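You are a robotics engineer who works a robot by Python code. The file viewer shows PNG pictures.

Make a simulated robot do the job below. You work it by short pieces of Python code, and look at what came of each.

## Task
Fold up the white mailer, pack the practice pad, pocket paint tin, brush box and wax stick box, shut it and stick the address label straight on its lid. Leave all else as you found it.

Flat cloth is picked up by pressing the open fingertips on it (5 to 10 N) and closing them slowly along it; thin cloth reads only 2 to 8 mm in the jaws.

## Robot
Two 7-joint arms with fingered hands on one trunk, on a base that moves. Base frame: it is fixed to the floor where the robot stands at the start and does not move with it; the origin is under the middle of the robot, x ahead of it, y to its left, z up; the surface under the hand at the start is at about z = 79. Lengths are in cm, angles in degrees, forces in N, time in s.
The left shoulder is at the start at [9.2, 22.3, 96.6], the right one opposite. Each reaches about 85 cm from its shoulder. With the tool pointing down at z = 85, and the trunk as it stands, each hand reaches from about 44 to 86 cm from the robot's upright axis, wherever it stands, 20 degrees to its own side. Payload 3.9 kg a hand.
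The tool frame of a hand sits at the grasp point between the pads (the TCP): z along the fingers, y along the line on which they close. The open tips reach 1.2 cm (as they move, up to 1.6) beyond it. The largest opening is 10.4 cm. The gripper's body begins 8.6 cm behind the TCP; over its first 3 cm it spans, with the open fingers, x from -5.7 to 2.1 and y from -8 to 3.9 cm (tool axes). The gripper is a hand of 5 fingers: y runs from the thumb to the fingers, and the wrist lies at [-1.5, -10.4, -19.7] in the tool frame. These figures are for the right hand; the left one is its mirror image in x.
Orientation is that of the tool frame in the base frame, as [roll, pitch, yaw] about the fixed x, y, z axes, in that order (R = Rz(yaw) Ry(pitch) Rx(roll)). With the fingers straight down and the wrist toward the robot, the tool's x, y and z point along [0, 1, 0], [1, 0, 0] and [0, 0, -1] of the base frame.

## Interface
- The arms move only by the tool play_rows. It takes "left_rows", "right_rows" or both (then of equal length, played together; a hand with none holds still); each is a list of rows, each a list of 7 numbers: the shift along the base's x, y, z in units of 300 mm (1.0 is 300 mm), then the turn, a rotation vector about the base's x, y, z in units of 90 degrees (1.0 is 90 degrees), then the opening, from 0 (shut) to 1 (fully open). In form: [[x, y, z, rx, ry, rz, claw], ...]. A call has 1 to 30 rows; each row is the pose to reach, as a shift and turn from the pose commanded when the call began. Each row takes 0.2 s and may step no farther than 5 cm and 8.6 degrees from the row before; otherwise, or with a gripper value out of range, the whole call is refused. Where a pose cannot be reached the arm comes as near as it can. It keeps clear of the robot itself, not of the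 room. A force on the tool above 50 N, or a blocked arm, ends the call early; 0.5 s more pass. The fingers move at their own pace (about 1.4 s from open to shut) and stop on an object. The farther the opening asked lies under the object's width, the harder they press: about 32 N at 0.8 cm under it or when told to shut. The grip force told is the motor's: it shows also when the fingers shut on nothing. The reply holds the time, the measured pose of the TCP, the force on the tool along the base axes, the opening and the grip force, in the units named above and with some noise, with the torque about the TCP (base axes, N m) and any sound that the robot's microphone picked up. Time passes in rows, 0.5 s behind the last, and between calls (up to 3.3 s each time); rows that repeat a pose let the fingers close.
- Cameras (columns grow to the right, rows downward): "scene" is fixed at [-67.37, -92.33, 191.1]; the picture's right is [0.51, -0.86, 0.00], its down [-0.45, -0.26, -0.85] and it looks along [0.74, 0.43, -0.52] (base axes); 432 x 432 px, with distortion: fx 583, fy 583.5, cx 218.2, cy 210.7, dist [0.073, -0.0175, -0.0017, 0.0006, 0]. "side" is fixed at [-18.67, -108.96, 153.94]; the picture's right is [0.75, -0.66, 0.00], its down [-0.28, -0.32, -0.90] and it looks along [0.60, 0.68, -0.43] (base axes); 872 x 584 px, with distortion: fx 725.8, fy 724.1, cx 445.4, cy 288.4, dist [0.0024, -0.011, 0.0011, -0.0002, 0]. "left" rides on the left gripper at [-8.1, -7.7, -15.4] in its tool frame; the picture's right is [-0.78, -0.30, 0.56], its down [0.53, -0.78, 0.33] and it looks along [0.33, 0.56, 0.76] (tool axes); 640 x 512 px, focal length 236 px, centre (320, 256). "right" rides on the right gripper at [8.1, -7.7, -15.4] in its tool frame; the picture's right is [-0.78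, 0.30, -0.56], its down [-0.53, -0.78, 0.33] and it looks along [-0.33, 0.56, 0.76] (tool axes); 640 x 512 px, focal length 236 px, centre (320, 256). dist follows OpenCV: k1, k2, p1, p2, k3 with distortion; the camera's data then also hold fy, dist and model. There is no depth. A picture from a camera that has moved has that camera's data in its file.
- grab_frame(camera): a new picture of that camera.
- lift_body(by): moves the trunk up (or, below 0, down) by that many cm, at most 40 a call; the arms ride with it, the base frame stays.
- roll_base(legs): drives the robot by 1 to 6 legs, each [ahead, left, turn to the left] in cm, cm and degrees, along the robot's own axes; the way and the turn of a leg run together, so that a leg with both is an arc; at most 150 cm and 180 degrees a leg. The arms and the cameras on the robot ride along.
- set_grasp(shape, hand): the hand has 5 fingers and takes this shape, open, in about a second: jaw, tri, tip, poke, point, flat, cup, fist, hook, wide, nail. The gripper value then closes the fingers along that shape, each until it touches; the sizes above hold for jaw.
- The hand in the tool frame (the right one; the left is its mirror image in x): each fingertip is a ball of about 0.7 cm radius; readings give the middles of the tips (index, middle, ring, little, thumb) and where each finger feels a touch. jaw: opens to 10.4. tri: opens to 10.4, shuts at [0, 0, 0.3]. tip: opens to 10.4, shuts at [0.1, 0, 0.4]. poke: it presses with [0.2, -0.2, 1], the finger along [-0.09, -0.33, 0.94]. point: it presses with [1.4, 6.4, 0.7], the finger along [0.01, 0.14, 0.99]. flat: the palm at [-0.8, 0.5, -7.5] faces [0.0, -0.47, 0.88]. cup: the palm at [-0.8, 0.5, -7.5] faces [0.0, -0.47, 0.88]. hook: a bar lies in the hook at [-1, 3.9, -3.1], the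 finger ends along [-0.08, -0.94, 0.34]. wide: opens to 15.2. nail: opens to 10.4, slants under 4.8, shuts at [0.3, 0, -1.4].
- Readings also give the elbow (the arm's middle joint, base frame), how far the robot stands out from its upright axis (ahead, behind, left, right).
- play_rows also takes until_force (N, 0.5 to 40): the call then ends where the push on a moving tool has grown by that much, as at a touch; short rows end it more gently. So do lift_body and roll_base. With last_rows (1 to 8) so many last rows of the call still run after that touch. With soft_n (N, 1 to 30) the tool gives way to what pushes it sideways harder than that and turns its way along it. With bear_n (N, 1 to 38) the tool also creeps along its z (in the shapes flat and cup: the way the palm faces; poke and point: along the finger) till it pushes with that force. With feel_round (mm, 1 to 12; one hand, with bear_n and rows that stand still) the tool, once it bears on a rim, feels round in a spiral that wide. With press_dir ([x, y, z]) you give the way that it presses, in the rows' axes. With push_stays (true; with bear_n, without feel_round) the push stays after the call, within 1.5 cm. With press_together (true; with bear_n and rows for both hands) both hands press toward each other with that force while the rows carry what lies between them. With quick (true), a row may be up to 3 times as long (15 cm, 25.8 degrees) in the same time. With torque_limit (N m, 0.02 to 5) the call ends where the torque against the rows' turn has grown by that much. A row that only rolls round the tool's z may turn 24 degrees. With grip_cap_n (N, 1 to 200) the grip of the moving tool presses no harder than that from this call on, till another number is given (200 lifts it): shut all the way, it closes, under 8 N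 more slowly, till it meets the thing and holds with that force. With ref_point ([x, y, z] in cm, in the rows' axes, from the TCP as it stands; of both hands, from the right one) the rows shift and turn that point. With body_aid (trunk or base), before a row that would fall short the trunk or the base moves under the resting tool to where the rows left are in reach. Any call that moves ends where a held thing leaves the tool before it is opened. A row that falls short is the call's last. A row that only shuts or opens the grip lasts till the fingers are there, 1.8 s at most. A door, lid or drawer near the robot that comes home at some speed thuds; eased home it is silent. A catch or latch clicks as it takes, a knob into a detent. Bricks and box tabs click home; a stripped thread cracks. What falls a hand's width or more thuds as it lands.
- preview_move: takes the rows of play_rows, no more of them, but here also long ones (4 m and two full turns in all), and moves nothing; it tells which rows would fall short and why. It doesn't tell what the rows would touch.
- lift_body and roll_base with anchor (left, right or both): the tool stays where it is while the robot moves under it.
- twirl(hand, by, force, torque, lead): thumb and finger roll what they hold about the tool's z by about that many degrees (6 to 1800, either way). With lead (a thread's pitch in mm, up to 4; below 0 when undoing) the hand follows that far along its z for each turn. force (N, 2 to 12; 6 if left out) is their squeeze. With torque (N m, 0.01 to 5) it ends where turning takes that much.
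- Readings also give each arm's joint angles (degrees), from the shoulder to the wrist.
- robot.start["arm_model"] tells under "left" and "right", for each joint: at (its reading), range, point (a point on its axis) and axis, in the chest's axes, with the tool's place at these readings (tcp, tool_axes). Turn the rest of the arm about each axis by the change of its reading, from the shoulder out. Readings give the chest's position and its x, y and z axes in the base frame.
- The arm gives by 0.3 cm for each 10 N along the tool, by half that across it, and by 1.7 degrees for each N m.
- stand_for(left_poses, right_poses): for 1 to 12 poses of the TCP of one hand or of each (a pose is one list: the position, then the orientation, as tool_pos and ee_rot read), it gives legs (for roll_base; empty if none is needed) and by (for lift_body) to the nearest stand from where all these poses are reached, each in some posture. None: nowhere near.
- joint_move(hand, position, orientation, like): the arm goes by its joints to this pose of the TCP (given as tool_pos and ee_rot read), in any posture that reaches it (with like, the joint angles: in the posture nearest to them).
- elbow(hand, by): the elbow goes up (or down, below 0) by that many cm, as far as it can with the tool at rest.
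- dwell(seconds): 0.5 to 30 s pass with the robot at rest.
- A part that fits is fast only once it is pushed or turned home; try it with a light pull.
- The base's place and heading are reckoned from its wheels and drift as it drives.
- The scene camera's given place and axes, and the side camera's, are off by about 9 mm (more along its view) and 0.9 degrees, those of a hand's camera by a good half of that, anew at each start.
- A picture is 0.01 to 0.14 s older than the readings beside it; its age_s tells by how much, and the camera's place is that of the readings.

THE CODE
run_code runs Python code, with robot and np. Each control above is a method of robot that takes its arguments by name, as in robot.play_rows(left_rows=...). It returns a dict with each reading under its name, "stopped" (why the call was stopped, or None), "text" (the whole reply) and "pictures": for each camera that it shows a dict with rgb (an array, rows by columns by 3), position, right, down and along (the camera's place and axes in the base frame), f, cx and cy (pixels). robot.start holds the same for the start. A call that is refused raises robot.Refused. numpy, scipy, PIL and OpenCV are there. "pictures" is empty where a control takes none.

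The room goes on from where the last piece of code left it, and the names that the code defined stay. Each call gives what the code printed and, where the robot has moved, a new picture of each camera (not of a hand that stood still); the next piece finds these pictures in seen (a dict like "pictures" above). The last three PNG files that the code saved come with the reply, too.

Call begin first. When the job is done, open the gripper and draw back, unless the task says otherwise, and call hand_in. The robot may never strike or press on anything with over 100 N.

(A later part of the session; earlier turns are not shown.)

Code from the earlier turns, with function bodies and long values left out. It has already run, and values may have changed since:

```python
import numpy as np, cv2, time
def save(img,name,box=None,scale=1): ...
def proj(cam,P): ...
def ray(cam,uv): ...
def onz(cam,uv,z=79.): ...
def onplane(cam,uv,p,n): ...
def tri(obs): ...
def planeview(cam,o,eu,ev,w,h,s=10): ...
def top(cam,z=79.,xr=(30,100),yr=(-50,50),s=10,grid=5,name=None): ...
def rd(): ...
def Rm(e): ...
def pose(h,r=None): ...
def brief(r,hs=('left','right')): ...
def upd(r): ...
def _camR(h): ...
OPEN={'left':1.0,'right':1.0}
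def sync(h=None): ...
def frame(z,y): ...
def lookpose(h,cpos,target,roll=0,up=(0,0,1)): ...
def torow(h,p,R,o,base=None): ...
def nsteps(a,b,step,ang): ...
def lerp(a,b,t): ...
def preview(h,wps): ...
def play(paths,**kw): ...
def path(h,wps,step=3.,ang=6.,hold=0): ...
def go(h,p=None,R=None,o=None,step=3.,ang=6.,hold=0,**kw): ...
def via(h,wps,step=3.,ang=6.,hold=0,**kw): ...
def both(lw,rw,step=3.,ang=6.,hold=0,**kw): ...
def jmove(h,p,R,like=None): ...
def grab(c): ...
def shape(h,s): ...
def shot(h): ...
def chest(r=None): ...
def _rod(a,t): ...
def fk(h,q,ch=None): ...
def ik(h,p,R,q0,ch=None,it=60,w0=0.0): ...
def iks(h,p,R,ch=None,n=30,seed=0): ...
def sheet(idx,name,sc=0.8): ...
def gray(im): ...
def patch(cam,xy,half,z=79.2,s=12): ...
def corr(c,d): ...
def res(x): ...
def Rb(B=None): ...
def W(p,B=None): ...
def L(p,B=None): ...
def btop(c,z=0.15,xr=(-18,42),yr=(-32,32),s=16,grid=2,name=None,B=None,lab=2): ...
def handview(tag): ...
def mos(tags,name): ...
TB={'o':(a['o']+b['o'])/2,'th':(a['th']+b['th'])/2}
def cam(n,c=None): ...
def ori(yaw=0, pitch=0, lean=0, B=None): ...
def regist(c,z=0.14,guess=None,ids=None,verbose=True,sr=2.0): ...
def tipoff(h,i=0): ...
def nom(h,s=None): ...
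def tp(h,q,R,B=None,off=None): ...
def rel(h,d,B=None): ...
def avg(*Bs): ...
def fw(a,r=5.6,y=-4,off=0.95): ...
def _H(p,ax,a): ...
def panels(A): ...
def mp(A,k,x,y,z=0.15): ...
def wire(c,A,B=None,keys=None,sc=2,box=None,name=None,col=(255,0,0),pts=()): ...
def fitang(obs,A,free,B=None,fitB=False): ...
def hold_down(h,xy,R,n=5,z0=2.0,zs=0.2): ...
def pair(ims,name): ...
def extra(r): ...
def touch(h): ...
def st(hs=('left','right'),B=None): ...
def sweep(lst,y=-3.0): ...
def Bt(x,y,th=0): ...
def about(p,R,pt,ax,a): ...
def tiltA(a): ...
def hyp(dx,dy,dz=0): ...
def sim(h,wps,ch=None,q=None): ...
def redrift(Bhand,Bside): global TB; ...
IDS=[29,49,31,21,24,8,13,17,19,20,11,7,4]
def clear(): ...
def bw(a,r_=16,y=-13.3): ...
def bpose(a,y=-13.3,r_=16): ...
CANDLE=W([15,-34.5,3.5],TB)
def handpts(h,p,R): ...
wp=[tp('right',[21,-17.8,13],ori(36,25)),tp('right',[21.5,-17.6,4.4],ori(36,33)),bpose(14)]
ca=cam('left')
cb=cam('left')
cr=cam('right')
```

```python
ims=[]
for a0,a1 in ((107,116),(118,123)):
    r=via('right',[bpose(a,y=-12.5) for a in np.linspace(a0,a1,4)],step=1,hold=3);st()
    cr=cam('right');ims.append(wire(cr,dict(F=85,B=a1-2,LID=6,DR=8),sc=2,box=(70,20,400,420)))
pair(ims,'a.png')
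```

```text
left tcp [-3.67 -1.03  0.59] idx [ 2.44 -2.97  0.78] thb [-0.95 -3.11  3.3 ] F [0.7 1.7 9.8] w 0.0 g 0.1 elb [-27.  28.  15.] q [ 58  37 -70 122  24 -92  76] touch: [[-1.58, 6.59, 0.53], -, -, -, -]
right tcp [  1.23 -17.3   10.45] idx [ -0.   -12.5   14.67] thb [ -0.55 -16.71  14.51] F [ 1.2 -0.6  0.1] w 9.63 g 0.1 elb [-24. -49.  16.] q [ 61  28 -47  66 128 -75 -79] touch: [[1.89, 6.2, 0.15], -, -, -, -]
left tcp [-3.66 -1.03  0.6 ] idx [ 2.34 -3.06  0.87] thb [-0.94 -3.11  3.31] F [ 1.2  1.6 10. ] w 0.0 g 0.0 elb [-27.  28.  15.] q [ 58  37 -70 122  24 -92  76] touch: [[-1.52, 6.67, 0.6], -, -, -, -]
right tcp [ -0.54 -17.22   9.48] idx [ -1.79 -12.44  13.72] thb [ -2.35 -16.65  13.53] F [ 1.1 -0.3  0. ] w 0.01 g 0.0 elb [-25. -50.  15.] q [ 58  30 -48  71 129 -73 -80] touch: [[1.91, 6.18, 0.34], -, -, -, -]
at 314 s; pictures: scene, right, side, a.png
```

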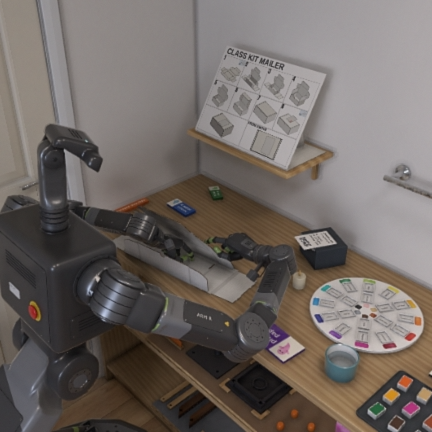

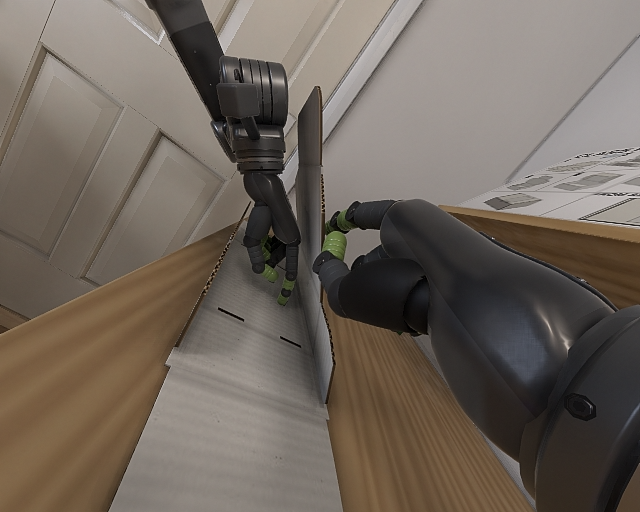

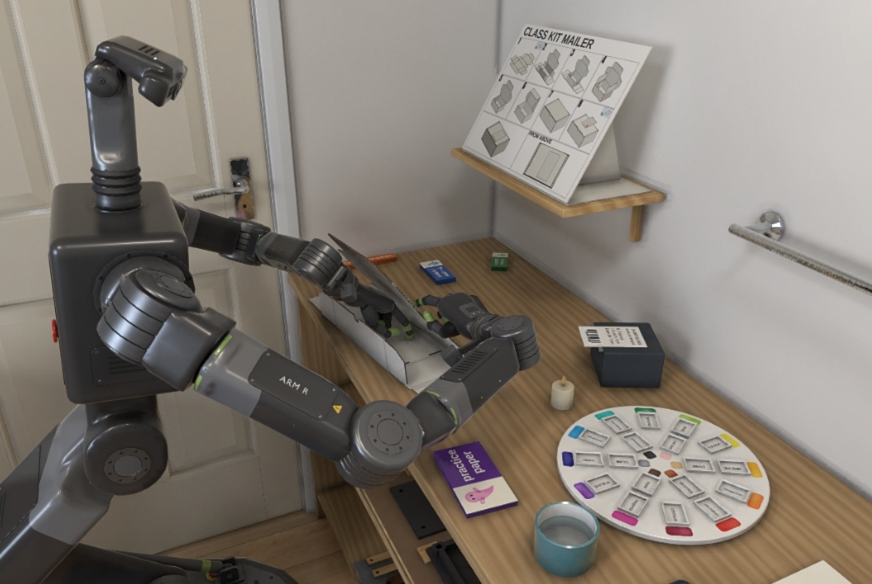

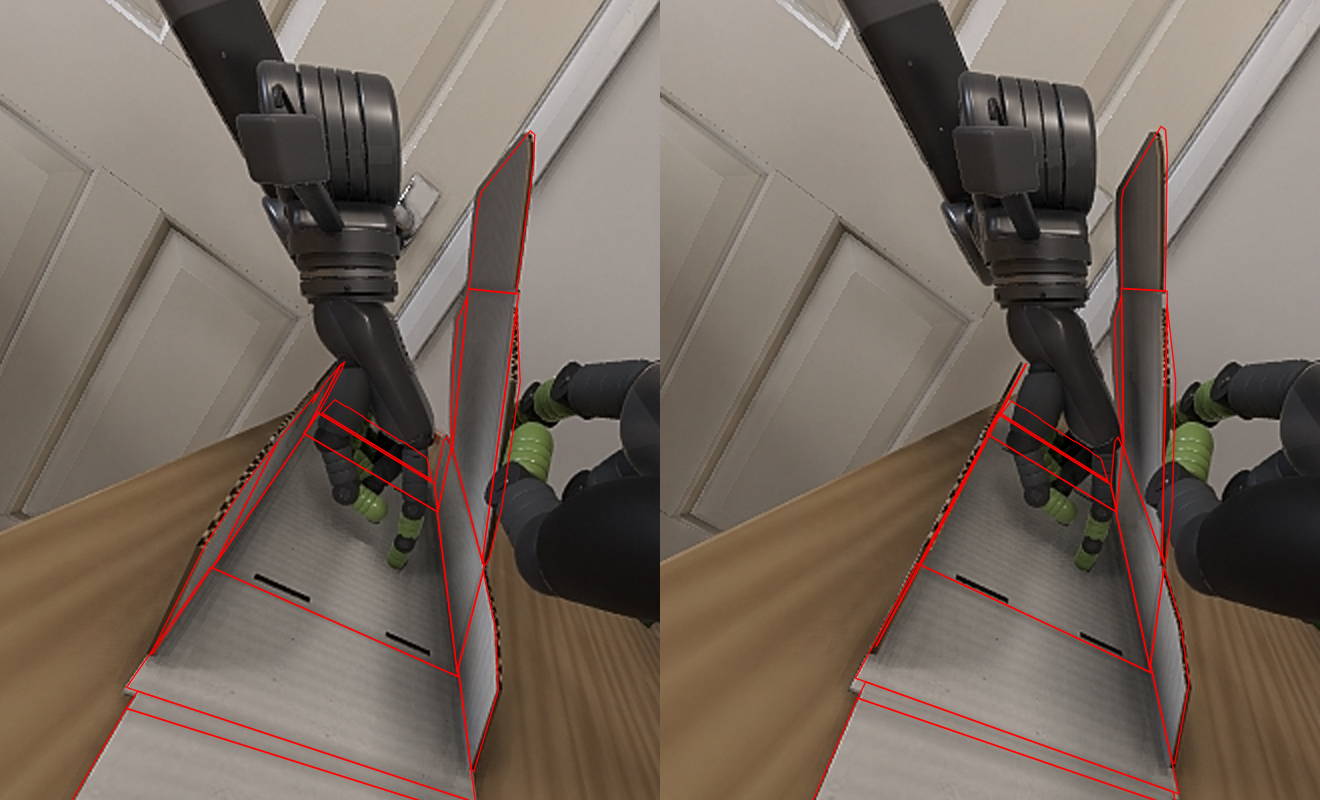

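```python
for a1 in (125.5,128):
    r=via('right',[bpose(a1,y=-12.5)],step=1,hold=4);st(['right'])
    if np.linalg.norm(r['right_mean force'])>2.4:break
cr=cam('right');i1=wire(cr,dict(F=85,B=a1-2,LID=6,DR=8),sc=2,box=(70,20,400,420))
r=via('right',[bpose(a,y=-12.5) for a in range(124,76,-4)],step=1.2,hold=3);st(['right'])
cr=cam('right');i2=wire(cr,dict(F=85,B=88,LID=0,DR=0),sc=2,box=(20,20,350,420));pair([i1,i2],'a.png')
wire(cam('side'),dict(F=85,B=88),name='b.png',sc=4,box=(290,160,600,420))
```

```text
right tcp [ -1.01 -17.17   9.02] idx [ -2.25 -12.4   13.27] thb [ -2.81 -16.61  13.07] F [ 0.8 -0.5  0.6] w 9.55 g 0.1 elb [-26. -50.  14.] q [ 57  31 -48  73 129 -72 -80] touch: [[1.79, 6.11, 0.31], -, -, -, [2.34, 3.19, -1.94]]
right tcp [ -1.53 -17.26   8.7 ] idx [ -2.77 -12.48  12.94] thb [ -3.33 -16.69  12.75] F [1.5 0.1 0.9] w 9.55 g 0.0 elb [-26. -51.  14.] q [ 56  32 -47  74 129 -72 -80] touch: [[1.77, 6.11, 0.26], -, -, -, -]
right tcp [ 10.9  -17.34  11.88] idx [  9.85 -12.46  16.06] thb [  9.12 -16.65  15.93] F [ 0.  -0.2 -0.3] w 0.0 g 0.0 elb [-17. -37.  24.] q [ 80   7 -47  15 125 -90 -96]
at 319 s; pictures: scene, right, side, a.png, b.png
```

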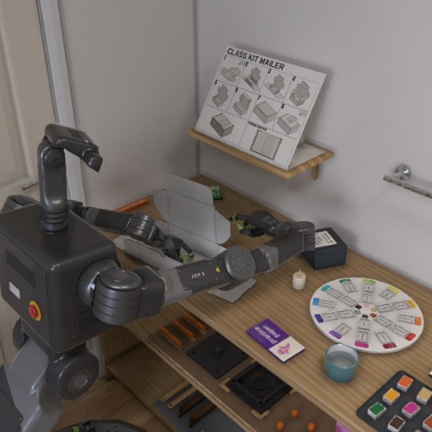

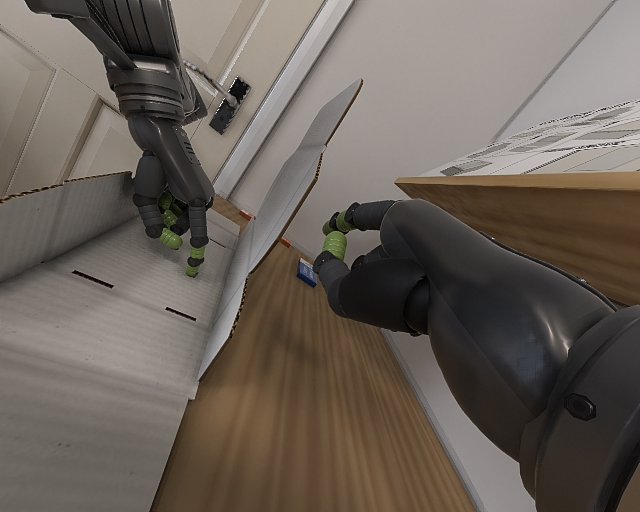

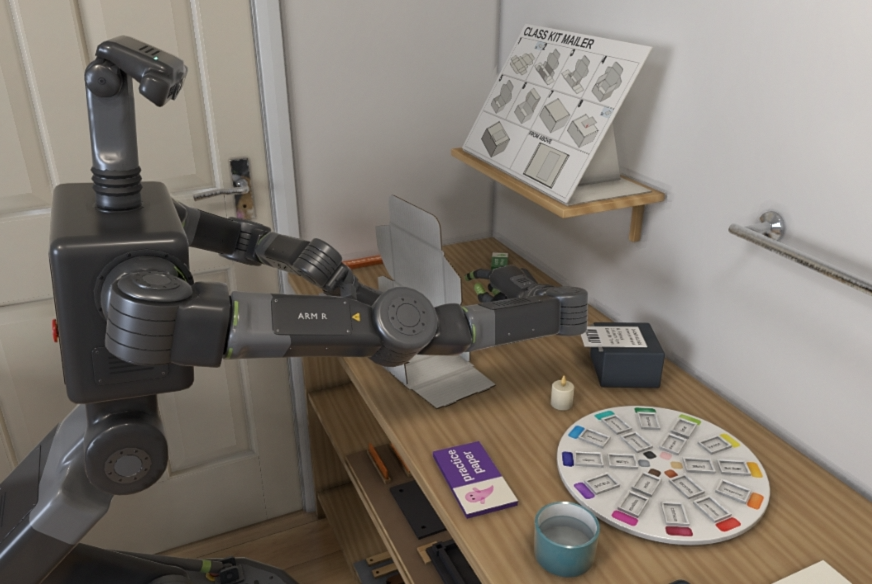

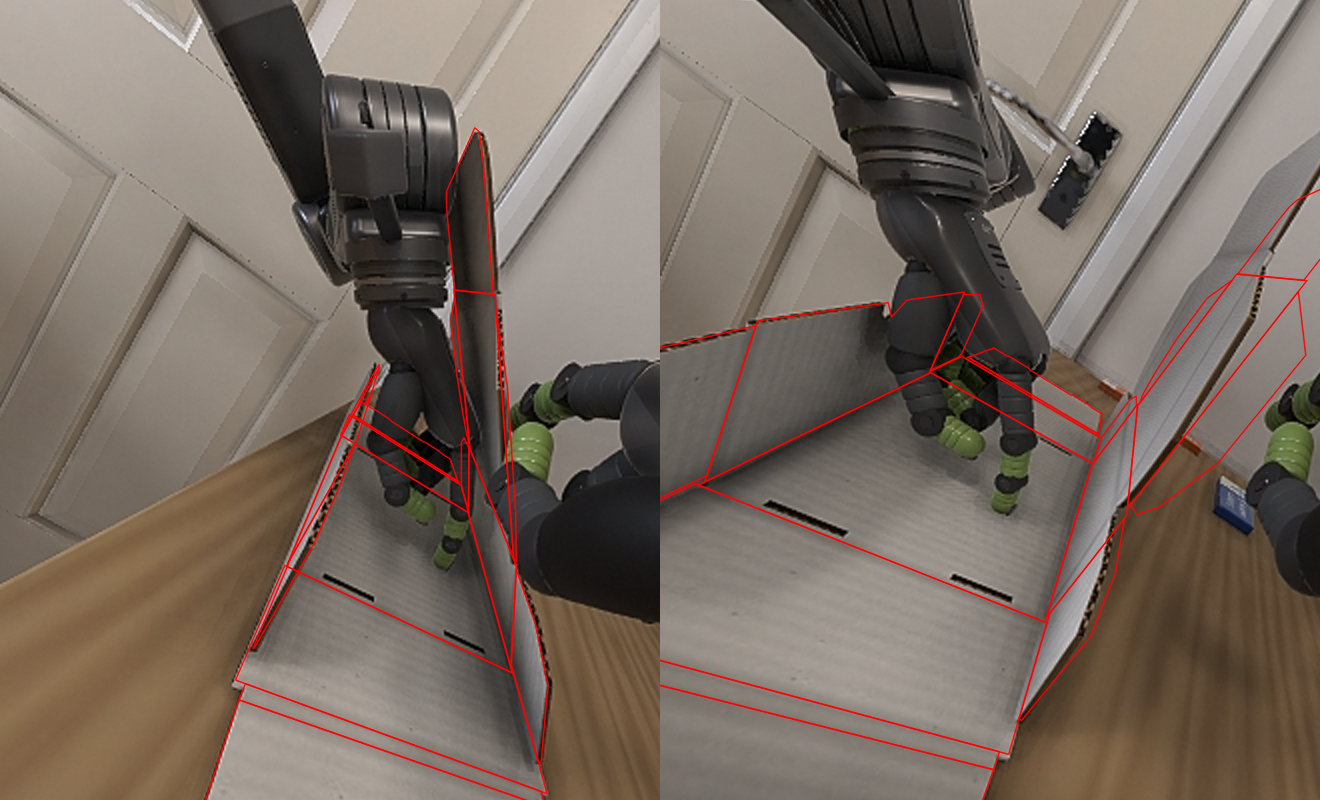

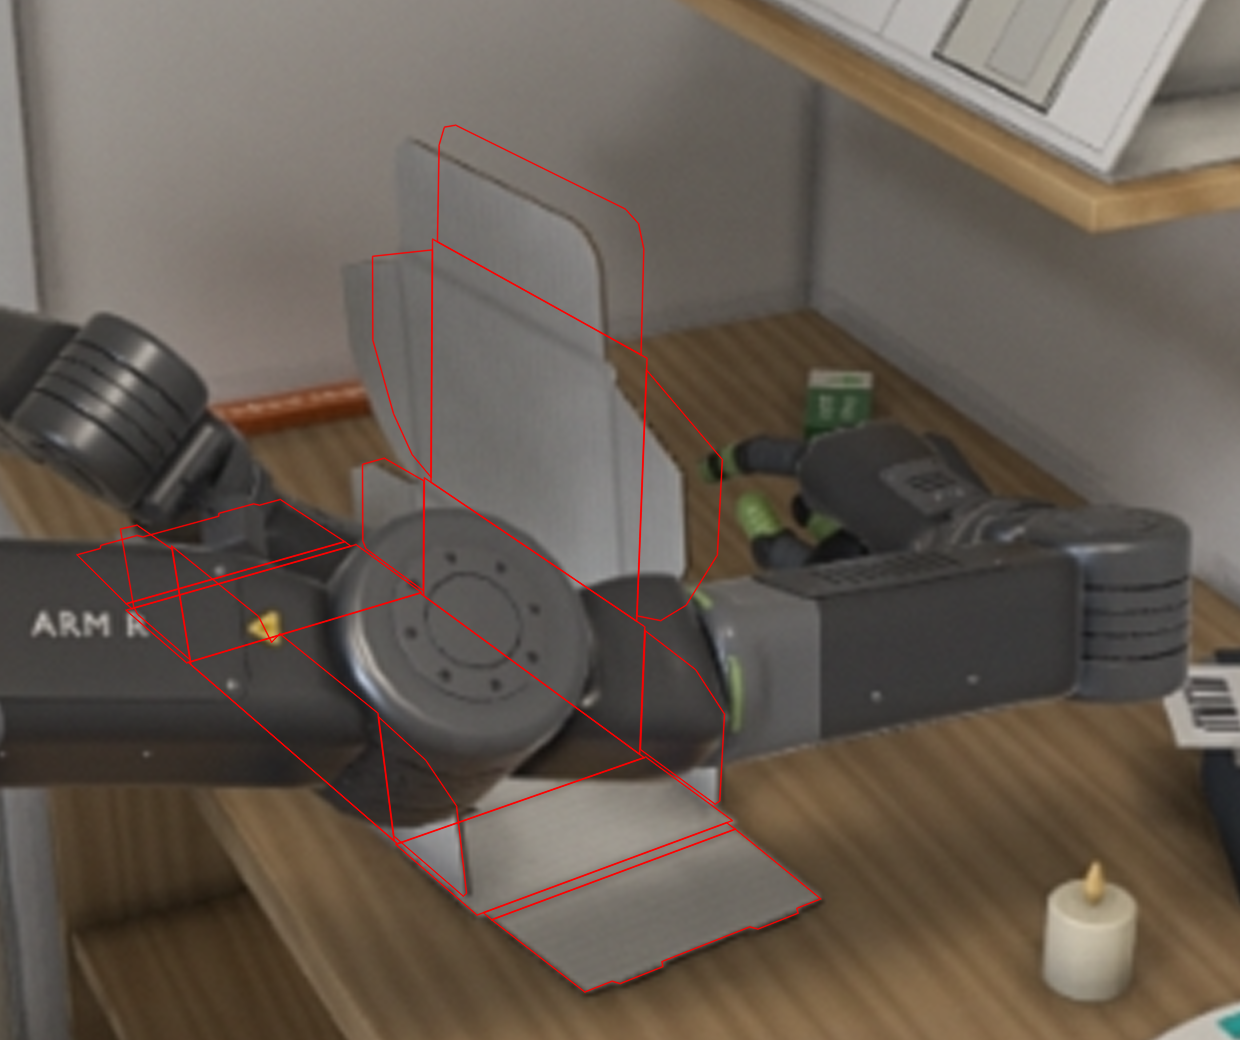

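```python
lib6=r'''
from matplotlib.path import Path as _Pth
'''
def seg(a,b,r0,r1,n=None):
    a=np.array(a,float);b=np.array(b,float);n=n or max(2,int(np.linalg.norm(b-a)/0.7)+1)
    return [[*(a+(b-a)*t),r0+(r1-r0)*t] for t in np.linspace(0,1,n)]
def handmodel(shape_,op=1.0):
    P={}
    MCP={0:(0.7,3.2,-8.2),1:(-1.1,3.2,-8.2),2:(-2.8,3.0,-8.3),3:(-4.5,2.6,-8.5)}
    def curled(i):
        x=MCP[i][0];d=0.4*max(0,i-1)
        return seg(MCP[i],(x,2.6,-2.9-d),1,.9)+seg((x,2.6,-2.9-d),(x,0,-2.8-d),.85,.8)+seg((x,0,-2.8-d),(x,-.9,-5.3-d),.8,.7)
    if shape_=='point':
        P['itip']=seg((1.25,6.1,-1.7),(1.3,6.3,0),.8,.7)
        P['idx']=seg(MCP[0],(1.0,5.6,-4.2),1,.95)+seg((1,5.6,-4.2),(1.25,6.1,-1.7),.85,.8)
        P['oth']=curled(1)+curled(2)+curled(3)
        P['thb']=seg((1,-2.8,-9.3),(1.7,-1.3,-5.6),1.5,1.2)+seg((1.7,-1.3,-5.6),(2,1.5,-3.2),1,.85)+seg((2,1.5,-3.2),(1.9,3.3,-2.7),.8,.7)
    else:
        w=0.7+5.2*op if shape_!='wide' else 0.7+7.6*op
        f=lambda i,x,dz:seg(MCP[i],(x,3.0+0.45*w,-3.6+dz),1,.95)+seg((x,3.0+0.45*w,-3.6+dz),(x,1.8+0.68*w,-1.2+dz*1.3),.85,.8)+seg((x,1.8+0.68*w,-1.2+dz*1.3),(x,w,0.35+dz*1.5),.8,.7)
        P['itip']=f(0,0.6,0)[-3:];P['idx']=f(0,0.6,0)[:-3]
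        P['oth']=(f(1,-1.1,0)+f(2,-2.8,-.2)+f(3,-4.3,-1.1)) if shape_ in('jaw','wide') else (f(1,-1.1,0) if shape_=='tri' else curled(1))+curled(2)+curled(3)
        P['thb']=seg((0.5,-2.5,-9.3),(0.2,-2.5-0.3*w,-5),1.5,1.2)+seg((.2,-2.5-.3*w,-5),(0,-1.1-.72*w,-1.6),1,.85)
        P['ttip']=seg((0,-1.1-.72*w,-1.6),(0,-w,.2),.8,.7)
    P['palm']=sum([seg((x,2.2,-8.6),(-1.5+(x+1.5)*.5,-4,-11.5),1.4,2.0) for x in (0.6,-1,-2.7,-4.3)],[])
    P['wrist']=seg((-1.5,-6.5,-14.5),(-1.5,-10.4,-19.7),3.6,4.7)
    P['cam']=[[8.5,-8.4,-16.3,2.7]]+seg((7,-8.5,-16.3),(0,-8,-16),1,1)
    return {k:np.array(v) for k,v in P.items()}
def boxcloud(A,B=None,keys=None):
    P,T=panels(A);out={}
    for k in (keys or P):
        pl_=np.array(P[k],np.float32);lo=pl_.min(0);hi=pl_.max(0)
        g=np.array([(x,y) for x in np.linspace(lo[0],hi[0],int((hi[0]-lo[0])/.5)+2) for y in np.linspace(lo[1],hi[1],int((hi[1]-lo[1])/.5)+2) if cv2.pointPolygonTest(pl_,(float(x),float(y)),True)>-0.1])
        out[k]=W((np.c_[g,np.full(len(g),.1),np.ones(len(g))]@T[k].T)[:,:3],B)
    return out
def roomcloud():
    o={}
    o['candle']=W(np.array([[15+2*np.cos(t),-34.5+2*np.sin(t),z] for t in np.arange(0,6.3,.5) for z in (1,2.5,4.5)]+[[15,-34.5,6.7]]),TB)
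    o['shelf']=W(np.array([[x,y,z] for x in (21,24,28,33) for y in np.arange(-23,24.1,1) for z in (30,32)]),TB)
    c0=np.array([29.5,-22.7]);e1=np.array([-4.8,-10.8]);e2=np.array([10.9,-4.8])
    o['disp']=W(np.array([[*(c0+e1*u+e2*v),z] for u in np.linspace(0,1,12) for v in np.linspace(-.25,1,12) for z in (2,5,9) if v>=0 or z==9]),TB)
    o['wallL']=W(np.array([[x,42 if x>-17 else 44.5,z] for x in np.arange(-50,43,1.5) for z in np.arange(0,50,1.5)]),TB)
    return o
from scipy.spatial import cKDTree
def check(h,p,R,clouds,shape_=None,op=None,thr=1.0,ign=(),tab=True):
    M=handmodel(shape_ or rd()[h+'_shape'],OPEN[h] if op is None else op);out=[]
    for pk,S_ in M.items():
        c=S_[:,:3].copy()
        if h=='left':c[:,0]*=-1
        c=p+R.apply(c)
        for k,cl_ in clouds.items():
            if (pk,k) in ign or pk in ign or k in ign:continue
            d=(cKDTree(cl_).query(c)[0]-S_[:,3]).min()
            if d<(thr if k not in('candle','shelf','disp','wallL') else 2.5):out.append('%s-%s %.1f'%(pk,k,d))
        t=L(c,TB);m=t[:,0]+S_[:,3]>-15.5
        if tab and m.any():
            d=(t[m,2]-S_[m,3]).min()
            if d<thr:out.append('%s-table %.1f'%(pk,d))
    return out
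A=dict(F=86,B=92,LID=2)
def earpose(h,which,a,z=2.9,r_=5.2):
    s=-1 if h=='right' else 1;t=np.radians(a)
    if which=='B':
        q=[7.1-r_*np.sin(t)+1.0*np.cos(t),s*(10.55+r_*np.cos(t)+1.0*np.sin(t)),z]
        yaw=np.interp(a,[0,45,90,125],[85,72,58,55]);pit=np.interp(a,[0,45,90],[8,14,24])
    else:
        q=[-7.25+r_*np.sin(t)-1.0*np.cos(t),s*(10.6+r_*np.cos(t)+1.0*np.sin(t)),z]
        yaw=np.interp(a,[0,125],[35,65]);pit=22
    return tp(h,q,ori(-s*yaw,pit),off=tipoff(h))
RC=roomcloud()
for which in 'BF':
    for a in (-12,0,30,60,90,110,124):
        cl_=boxcloud({**A,which+'R':max(a,0)});p,R=earpose('right',which,a)
        print(which,a,check('right',p,R,{**cl_,**RC}))
sim('right',[earpose('right','B',a) for a in (-12,30,60,90,124)]+[earpose('right','F',a) for a in (-12,60,124)]);
```

```text
B -12 []
B 0 ['itip-BR 0.4', 'idx-BR 0.4']
B 30 ['itip-BR 0.4', 'idx-BR 0.6']
B 60 ['itip-BR 0.4', 'idx-BR 0.8']
B 90 ['itip-BR 0.4']
B 110 ['itip-BR 0.3']
B 124 ['itip-BR 0.3']
F -12 []
F 0 ['itip-FR 0.1', 'idx-FR 0.5']
F 30 ['itip-FR 0.2', 'idx-FR 0.7']
F 60 ['itip-FR 0.3', 'idx-FR 0.9']
F 90 ['itip-FR 0.4', 'idx-FR 1.0']
F 110 ['itip-FR 0.4', 'idx-FR 0.9']
F 124 ['itip-FR 0.5', 'idx-FR 0.9']
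  right [ 80.  10. -64.  26. 107. -80. -86.] err 0.02 elb [-17. -39.  23.] wr [ 12. -33.  20.]
  right [ 69.  28. -63.  63. 107. -67. -66.] err 0.0 elb [-22. -48.  19.] wr [  5. -35.  19.]
  right [ 62.  36. -62.  81. 103. -52. -53.] err 0.01 elb [-26. -53.  17.] wr [ -1. -36.  17.]
  right [ 56.  40. -63.  94.  94. -35. -39.] err 0.01 elb [-28. -55.  15.] wr [ -6. -34.  14.]
  right [ 57.  38. -68.  96.  81. -31. -24.] err 0.01 elb [-27. -54.  15.] wr [ -8. -31.  14.]
  right [ 30.  57. -53. 132.  27. -39.  30.] err 0.01 elb [-40. -61.  14.] wr [-25. -35.  15.]
  right [ 56.  53. -72. 112.  68. -26.  -6.] err 0.01 elb [-32. -60.  18.] wr [-14. -36.  15.]
  right [ 64.  42. -76.  99.  98. -32. -39.] err 0.01 elb [-27. -55.  18.] wr [ -8. -32.  15.]
at 319 s; pictures: none, as the robot has not moved
```

```python
p,R=earpose('right','B',-12)
r=via('right',[(p+[0,0,9],R),(p,R)],step=1.5,ang=4,hold=1);st(['right'])
r=via('right',[earpose('right','B',a) for a in range(-6,61,6)],step=0.8,hold=3);st(['right'])
r=via('right',[earpose('right','B',a) for a in range(66,127,6)],step=0.8,hold=3);st()
ca=cam('left');car=cam('right')
r=via('right',[earpose('right','B',a) for a in range(120,59,-10)],step=1,hold=3)
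cb=cam('left');cr=cam('right');BX=regist(cr,ids=IDS)
K=['base','B','BR','F','FR']
pair([wire(ca,{**A,'BR':122},sc=3,box=(280,40,480,260),keys=K),wire(cb,{**A,'BR':88},sc=3,box=(280,40,480,260),keys=K)],'a.png')
```

```text
right tcp [  9.87 -21.74   2.04] idx [  9.01 -15.35   2.92] thb [  8.29 -18.91   5.13] F [-0.4  0.5 -0.7] w 0.0 g 0.1 elb [-18. -40.  23.] q [ 79  12 -63  30 107 -80 -85] 
right tcp [  2.04 -20.1    1.16] idx [  3.03 -14.12   3.05] thb [  1.2  -17.41   4.63] F [ 0.5 -0.9 -0.2] w 0.0 g 0.1 elb [-25. -53.  17.] q [ 63  37 -64  82 104 -51 -53] touch: [[1.92, 6.85, 0.56], -, -, -, -]
left tcp [-3.67 -1.07  0.61] idx [ 2.41 -3.06  0.88] thb [-0.95 -3.15  3.32] F [0.9 1.3 9.6] w 9.57 g 0.0 elb [-27.  28.  15.] q [ 58  37 -70 122  24 -92  76] touch: [[-1.48, 6.59, 0.42], -, -, -, -]
right tcp [  0.17 -13.74   0.39] idx [ 2.43 -8.36  3.04] thb [ -0.33 -11.28   4.09] F [-0.6 -1.1  0. ] w 0.0 g 0.0 elb [-27. -53.  16.] q [ 58  38 -70  97  80 -30 -22] touch: [[0.99, 6.94, 0.47], -, -, -, -]
regist failed 1
at 332 s; pictures: scene, right, side, a.png
```

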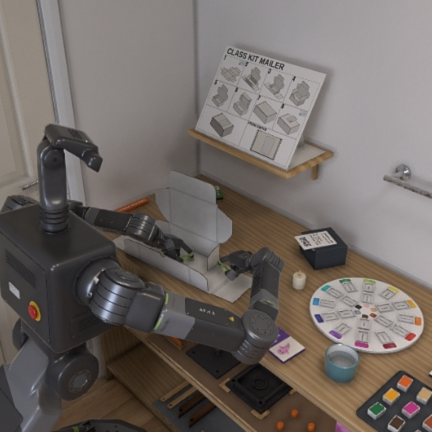

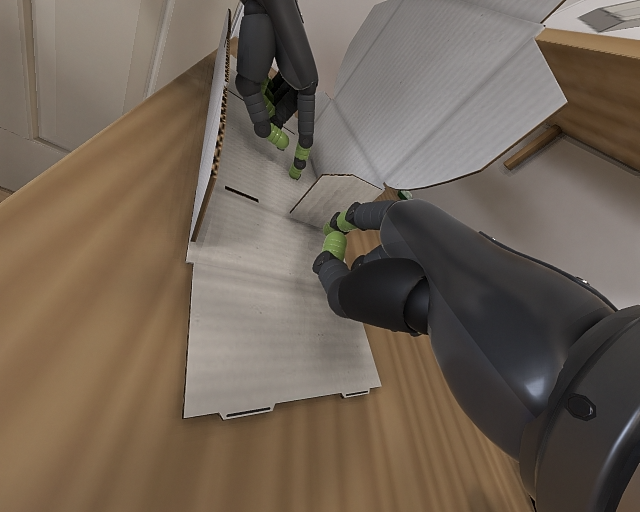

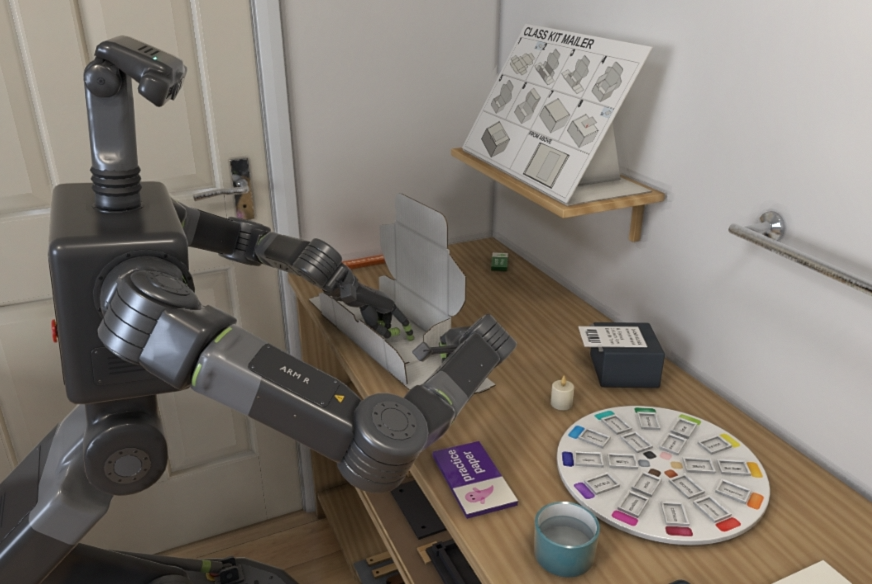

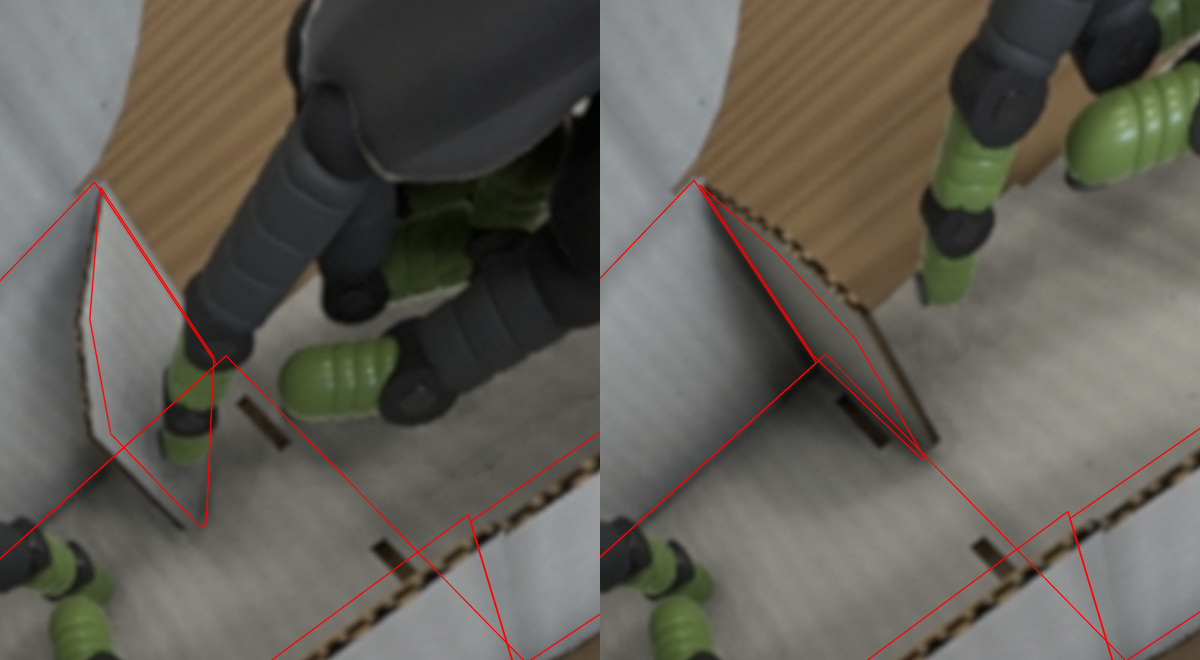

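```python
def c3(x,y,x0=280,y0=40,s=3): return (x0+(x+.5)/s-.5,y0+(y+.5)/s-.5)
fitang([(cb,'BR',12.55,-17.25,*c3(268,312)),(cb,'BR',7.75,-17.25,*c3(337,438)),(cb,'base',5.15,-10.25,*c3(241,398)),(cb,'base',2.2,-10.25,*c3(284,444)),(cb,'base',-2.4,-10.25,*c3(379,543)),(cb,'B',14.3,-10.5,*c3(97,180))],{**A,'BR':85},['BR','B'],fitB=True)
r=via('right',[earpose('right','B',a) for a in (70,80,90,100,110,120,126,132)],step=0.9,hold=2)
r=via('right',[earpose('right','B',a) for a in range(120,59,-10)],step=1.2)
p,R=earpose('right','F',-14)
r=via('right',[tp('right',[1,-21,4],ori(55,20)),tp('right',[-4,-22,10],ori(45,20)),(p+[0,0,7.5],R),(p,R)],step=1.5,ang=4,hold=1);st(['right'])
r=via('right',[earpose('right','F',a) for a in range(-6,133,6)],step=0.8,hold=3);st()
ca=cam('left')
r=via('right',[earpose('right','F',a) for a in range(120,49,-10)],step=1.2,hold=3)
cb=cam('left');cr=cam('right')
K=['base','B','BR','F','FR']
pair([wire(ca,{**A,'BR':87,'FR':130},sc=2.2,box=(280,20,580,300),keys=K),wire(cb,{**A,'BR':87,'FR':87},sc=2.2,box=(280,20,580,300),keys=K)],'a.png')
wire(cr,{**A,'BR':87,'FR':87},sc=2.2,box=(100,0,560,420),name='b.png')
```

```text
{'BR': 84.3, 'B': 89.9} res [0.2 1.5 0.6 1.  0.6 1.7] (array([-4.06, -0.34]), np.float64(10.0))
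right tcp [-13.47 -19.64   0.73] idx [ -9.63 -15.21   3.02] thb [-13.01 -17.09   4.38] F [-0.4 -0.3  0.1] w 9.6 g 0.2 elb [-38. -62.  17.] q [ 38  59 -63 133  20 -37  39] 
left tcp [-3.71 -1.11  0.6 ] idx [ 2.38 -3.16  0.77] thb [-0.99 -3.19  3.32] F [0.5 0.7 9.2] w 9.61 g 0.1 elb [-27.  28.  15.] q [ 58  37 -70 122  24 -92  76] touch: [[-1.5, 6.63, 0.47], -, -, -, -]
right tcp [ -3.94 -13.49   0.69] idx [-2.77 -7.6   3.13] thb [ -4.79 -11.05   4.34] F [ 0.8 -0.4  0.3] w 9.6 g 0.1 elb [-26. -55.  21.] q [ 71  43 -86 100 102 -26 -38] touch: [[1.88, 6.79, 0.44], -, -, -, -]
at 351 s; pictures: scene, right, side, a.png, b.png
```

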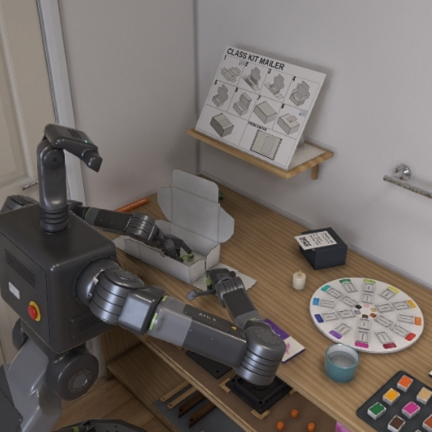

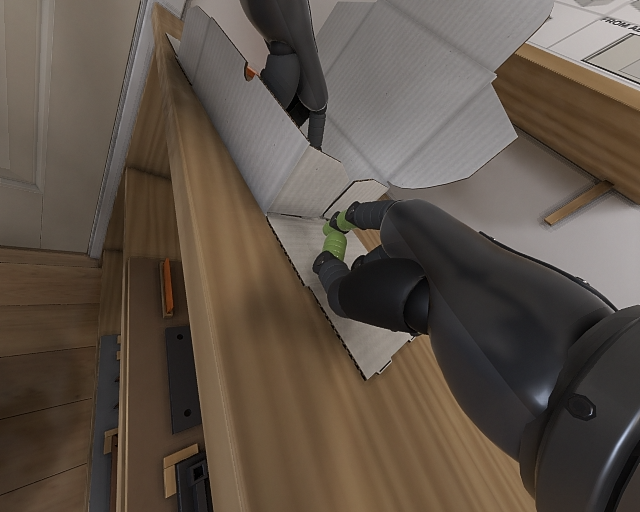

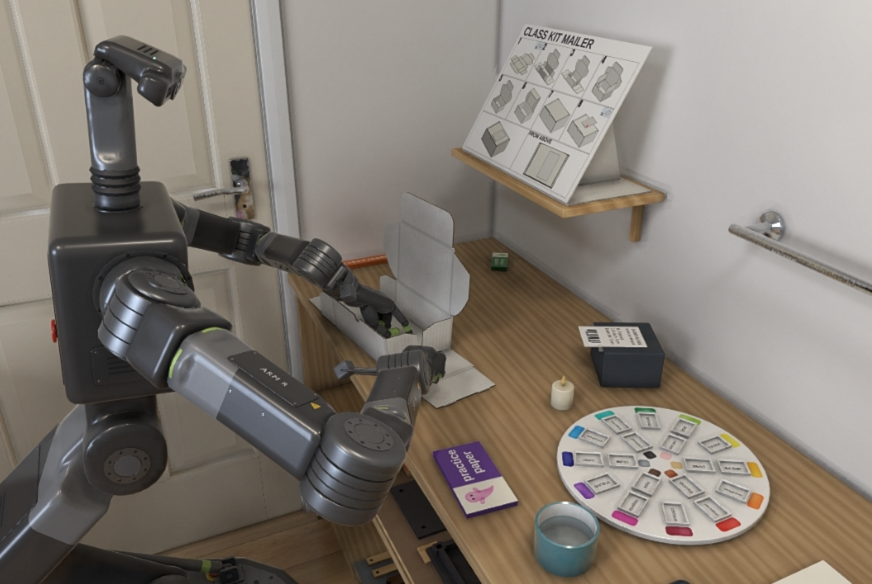

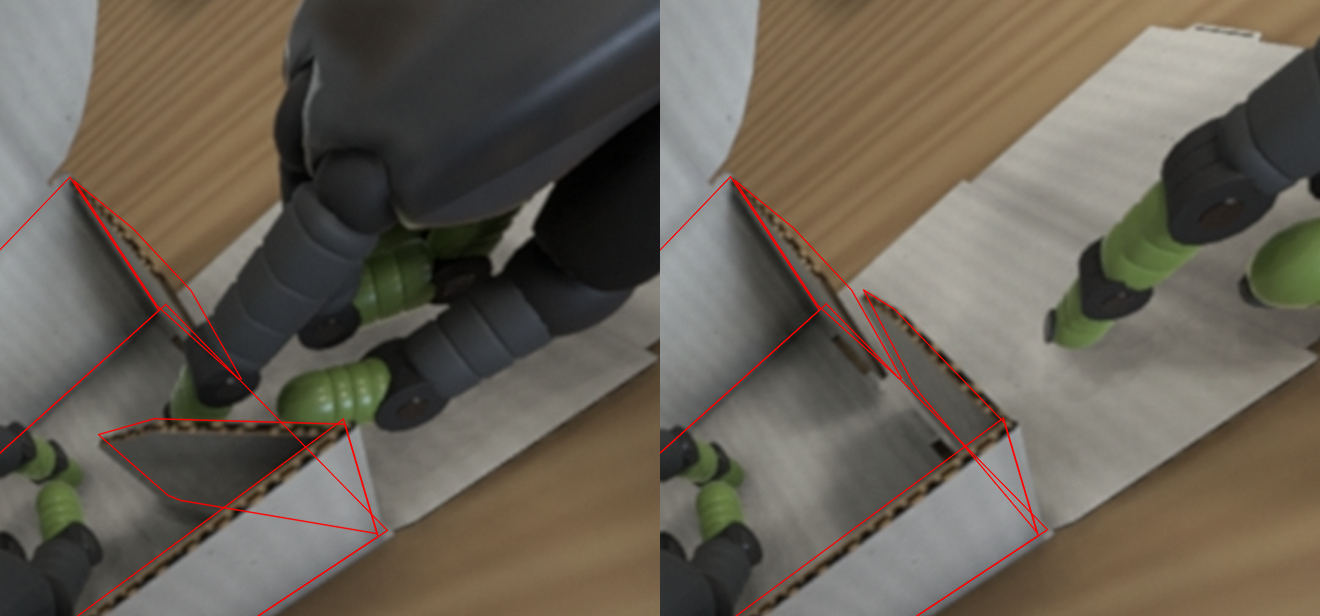

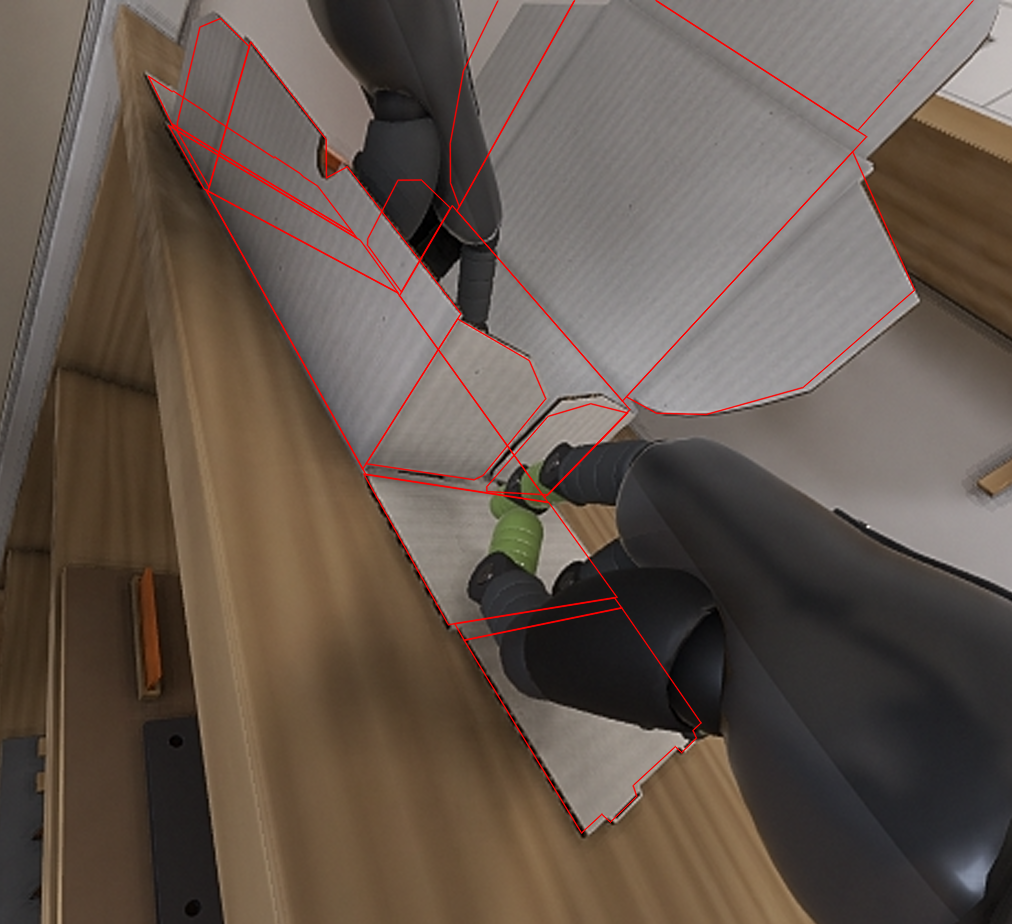

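```python
r=via('right',[tp('right',[-8,-22,9],ori(45,15)),tp('right',[2,-27,12],ori(70,15))],step=2,ang=5,hold=2);st(['right'])
cr=cam('right');cs=cam('side');cl=cam('left')
G=regist(cr,ids=IDS)
A=dict(F=86,B=90,LID=1,BR=93,FR=88)
wire(cr,A,sc=3,box=(60,0,480,340),name='a.png');wire(cs,A,sc=5,box=(300,180,520,420),name='b.png')
```

```text
right tcp [  1.21 -33.23  10.09] idx [  1.95 -27.02  11.78] thb [  0.28 -30.45  13.47] F [ 0.3 -0.3  0.3] w 0.01 g 0.1 elb [-27. -59.  26.] q [ 82  50 -76  76 127 -63 -67] 
3 pts; in table frame [-4.12 -0.47] 10.75 res 0.06
at 355 s; pictures: scene, right, left, side, a.png, b.png
```

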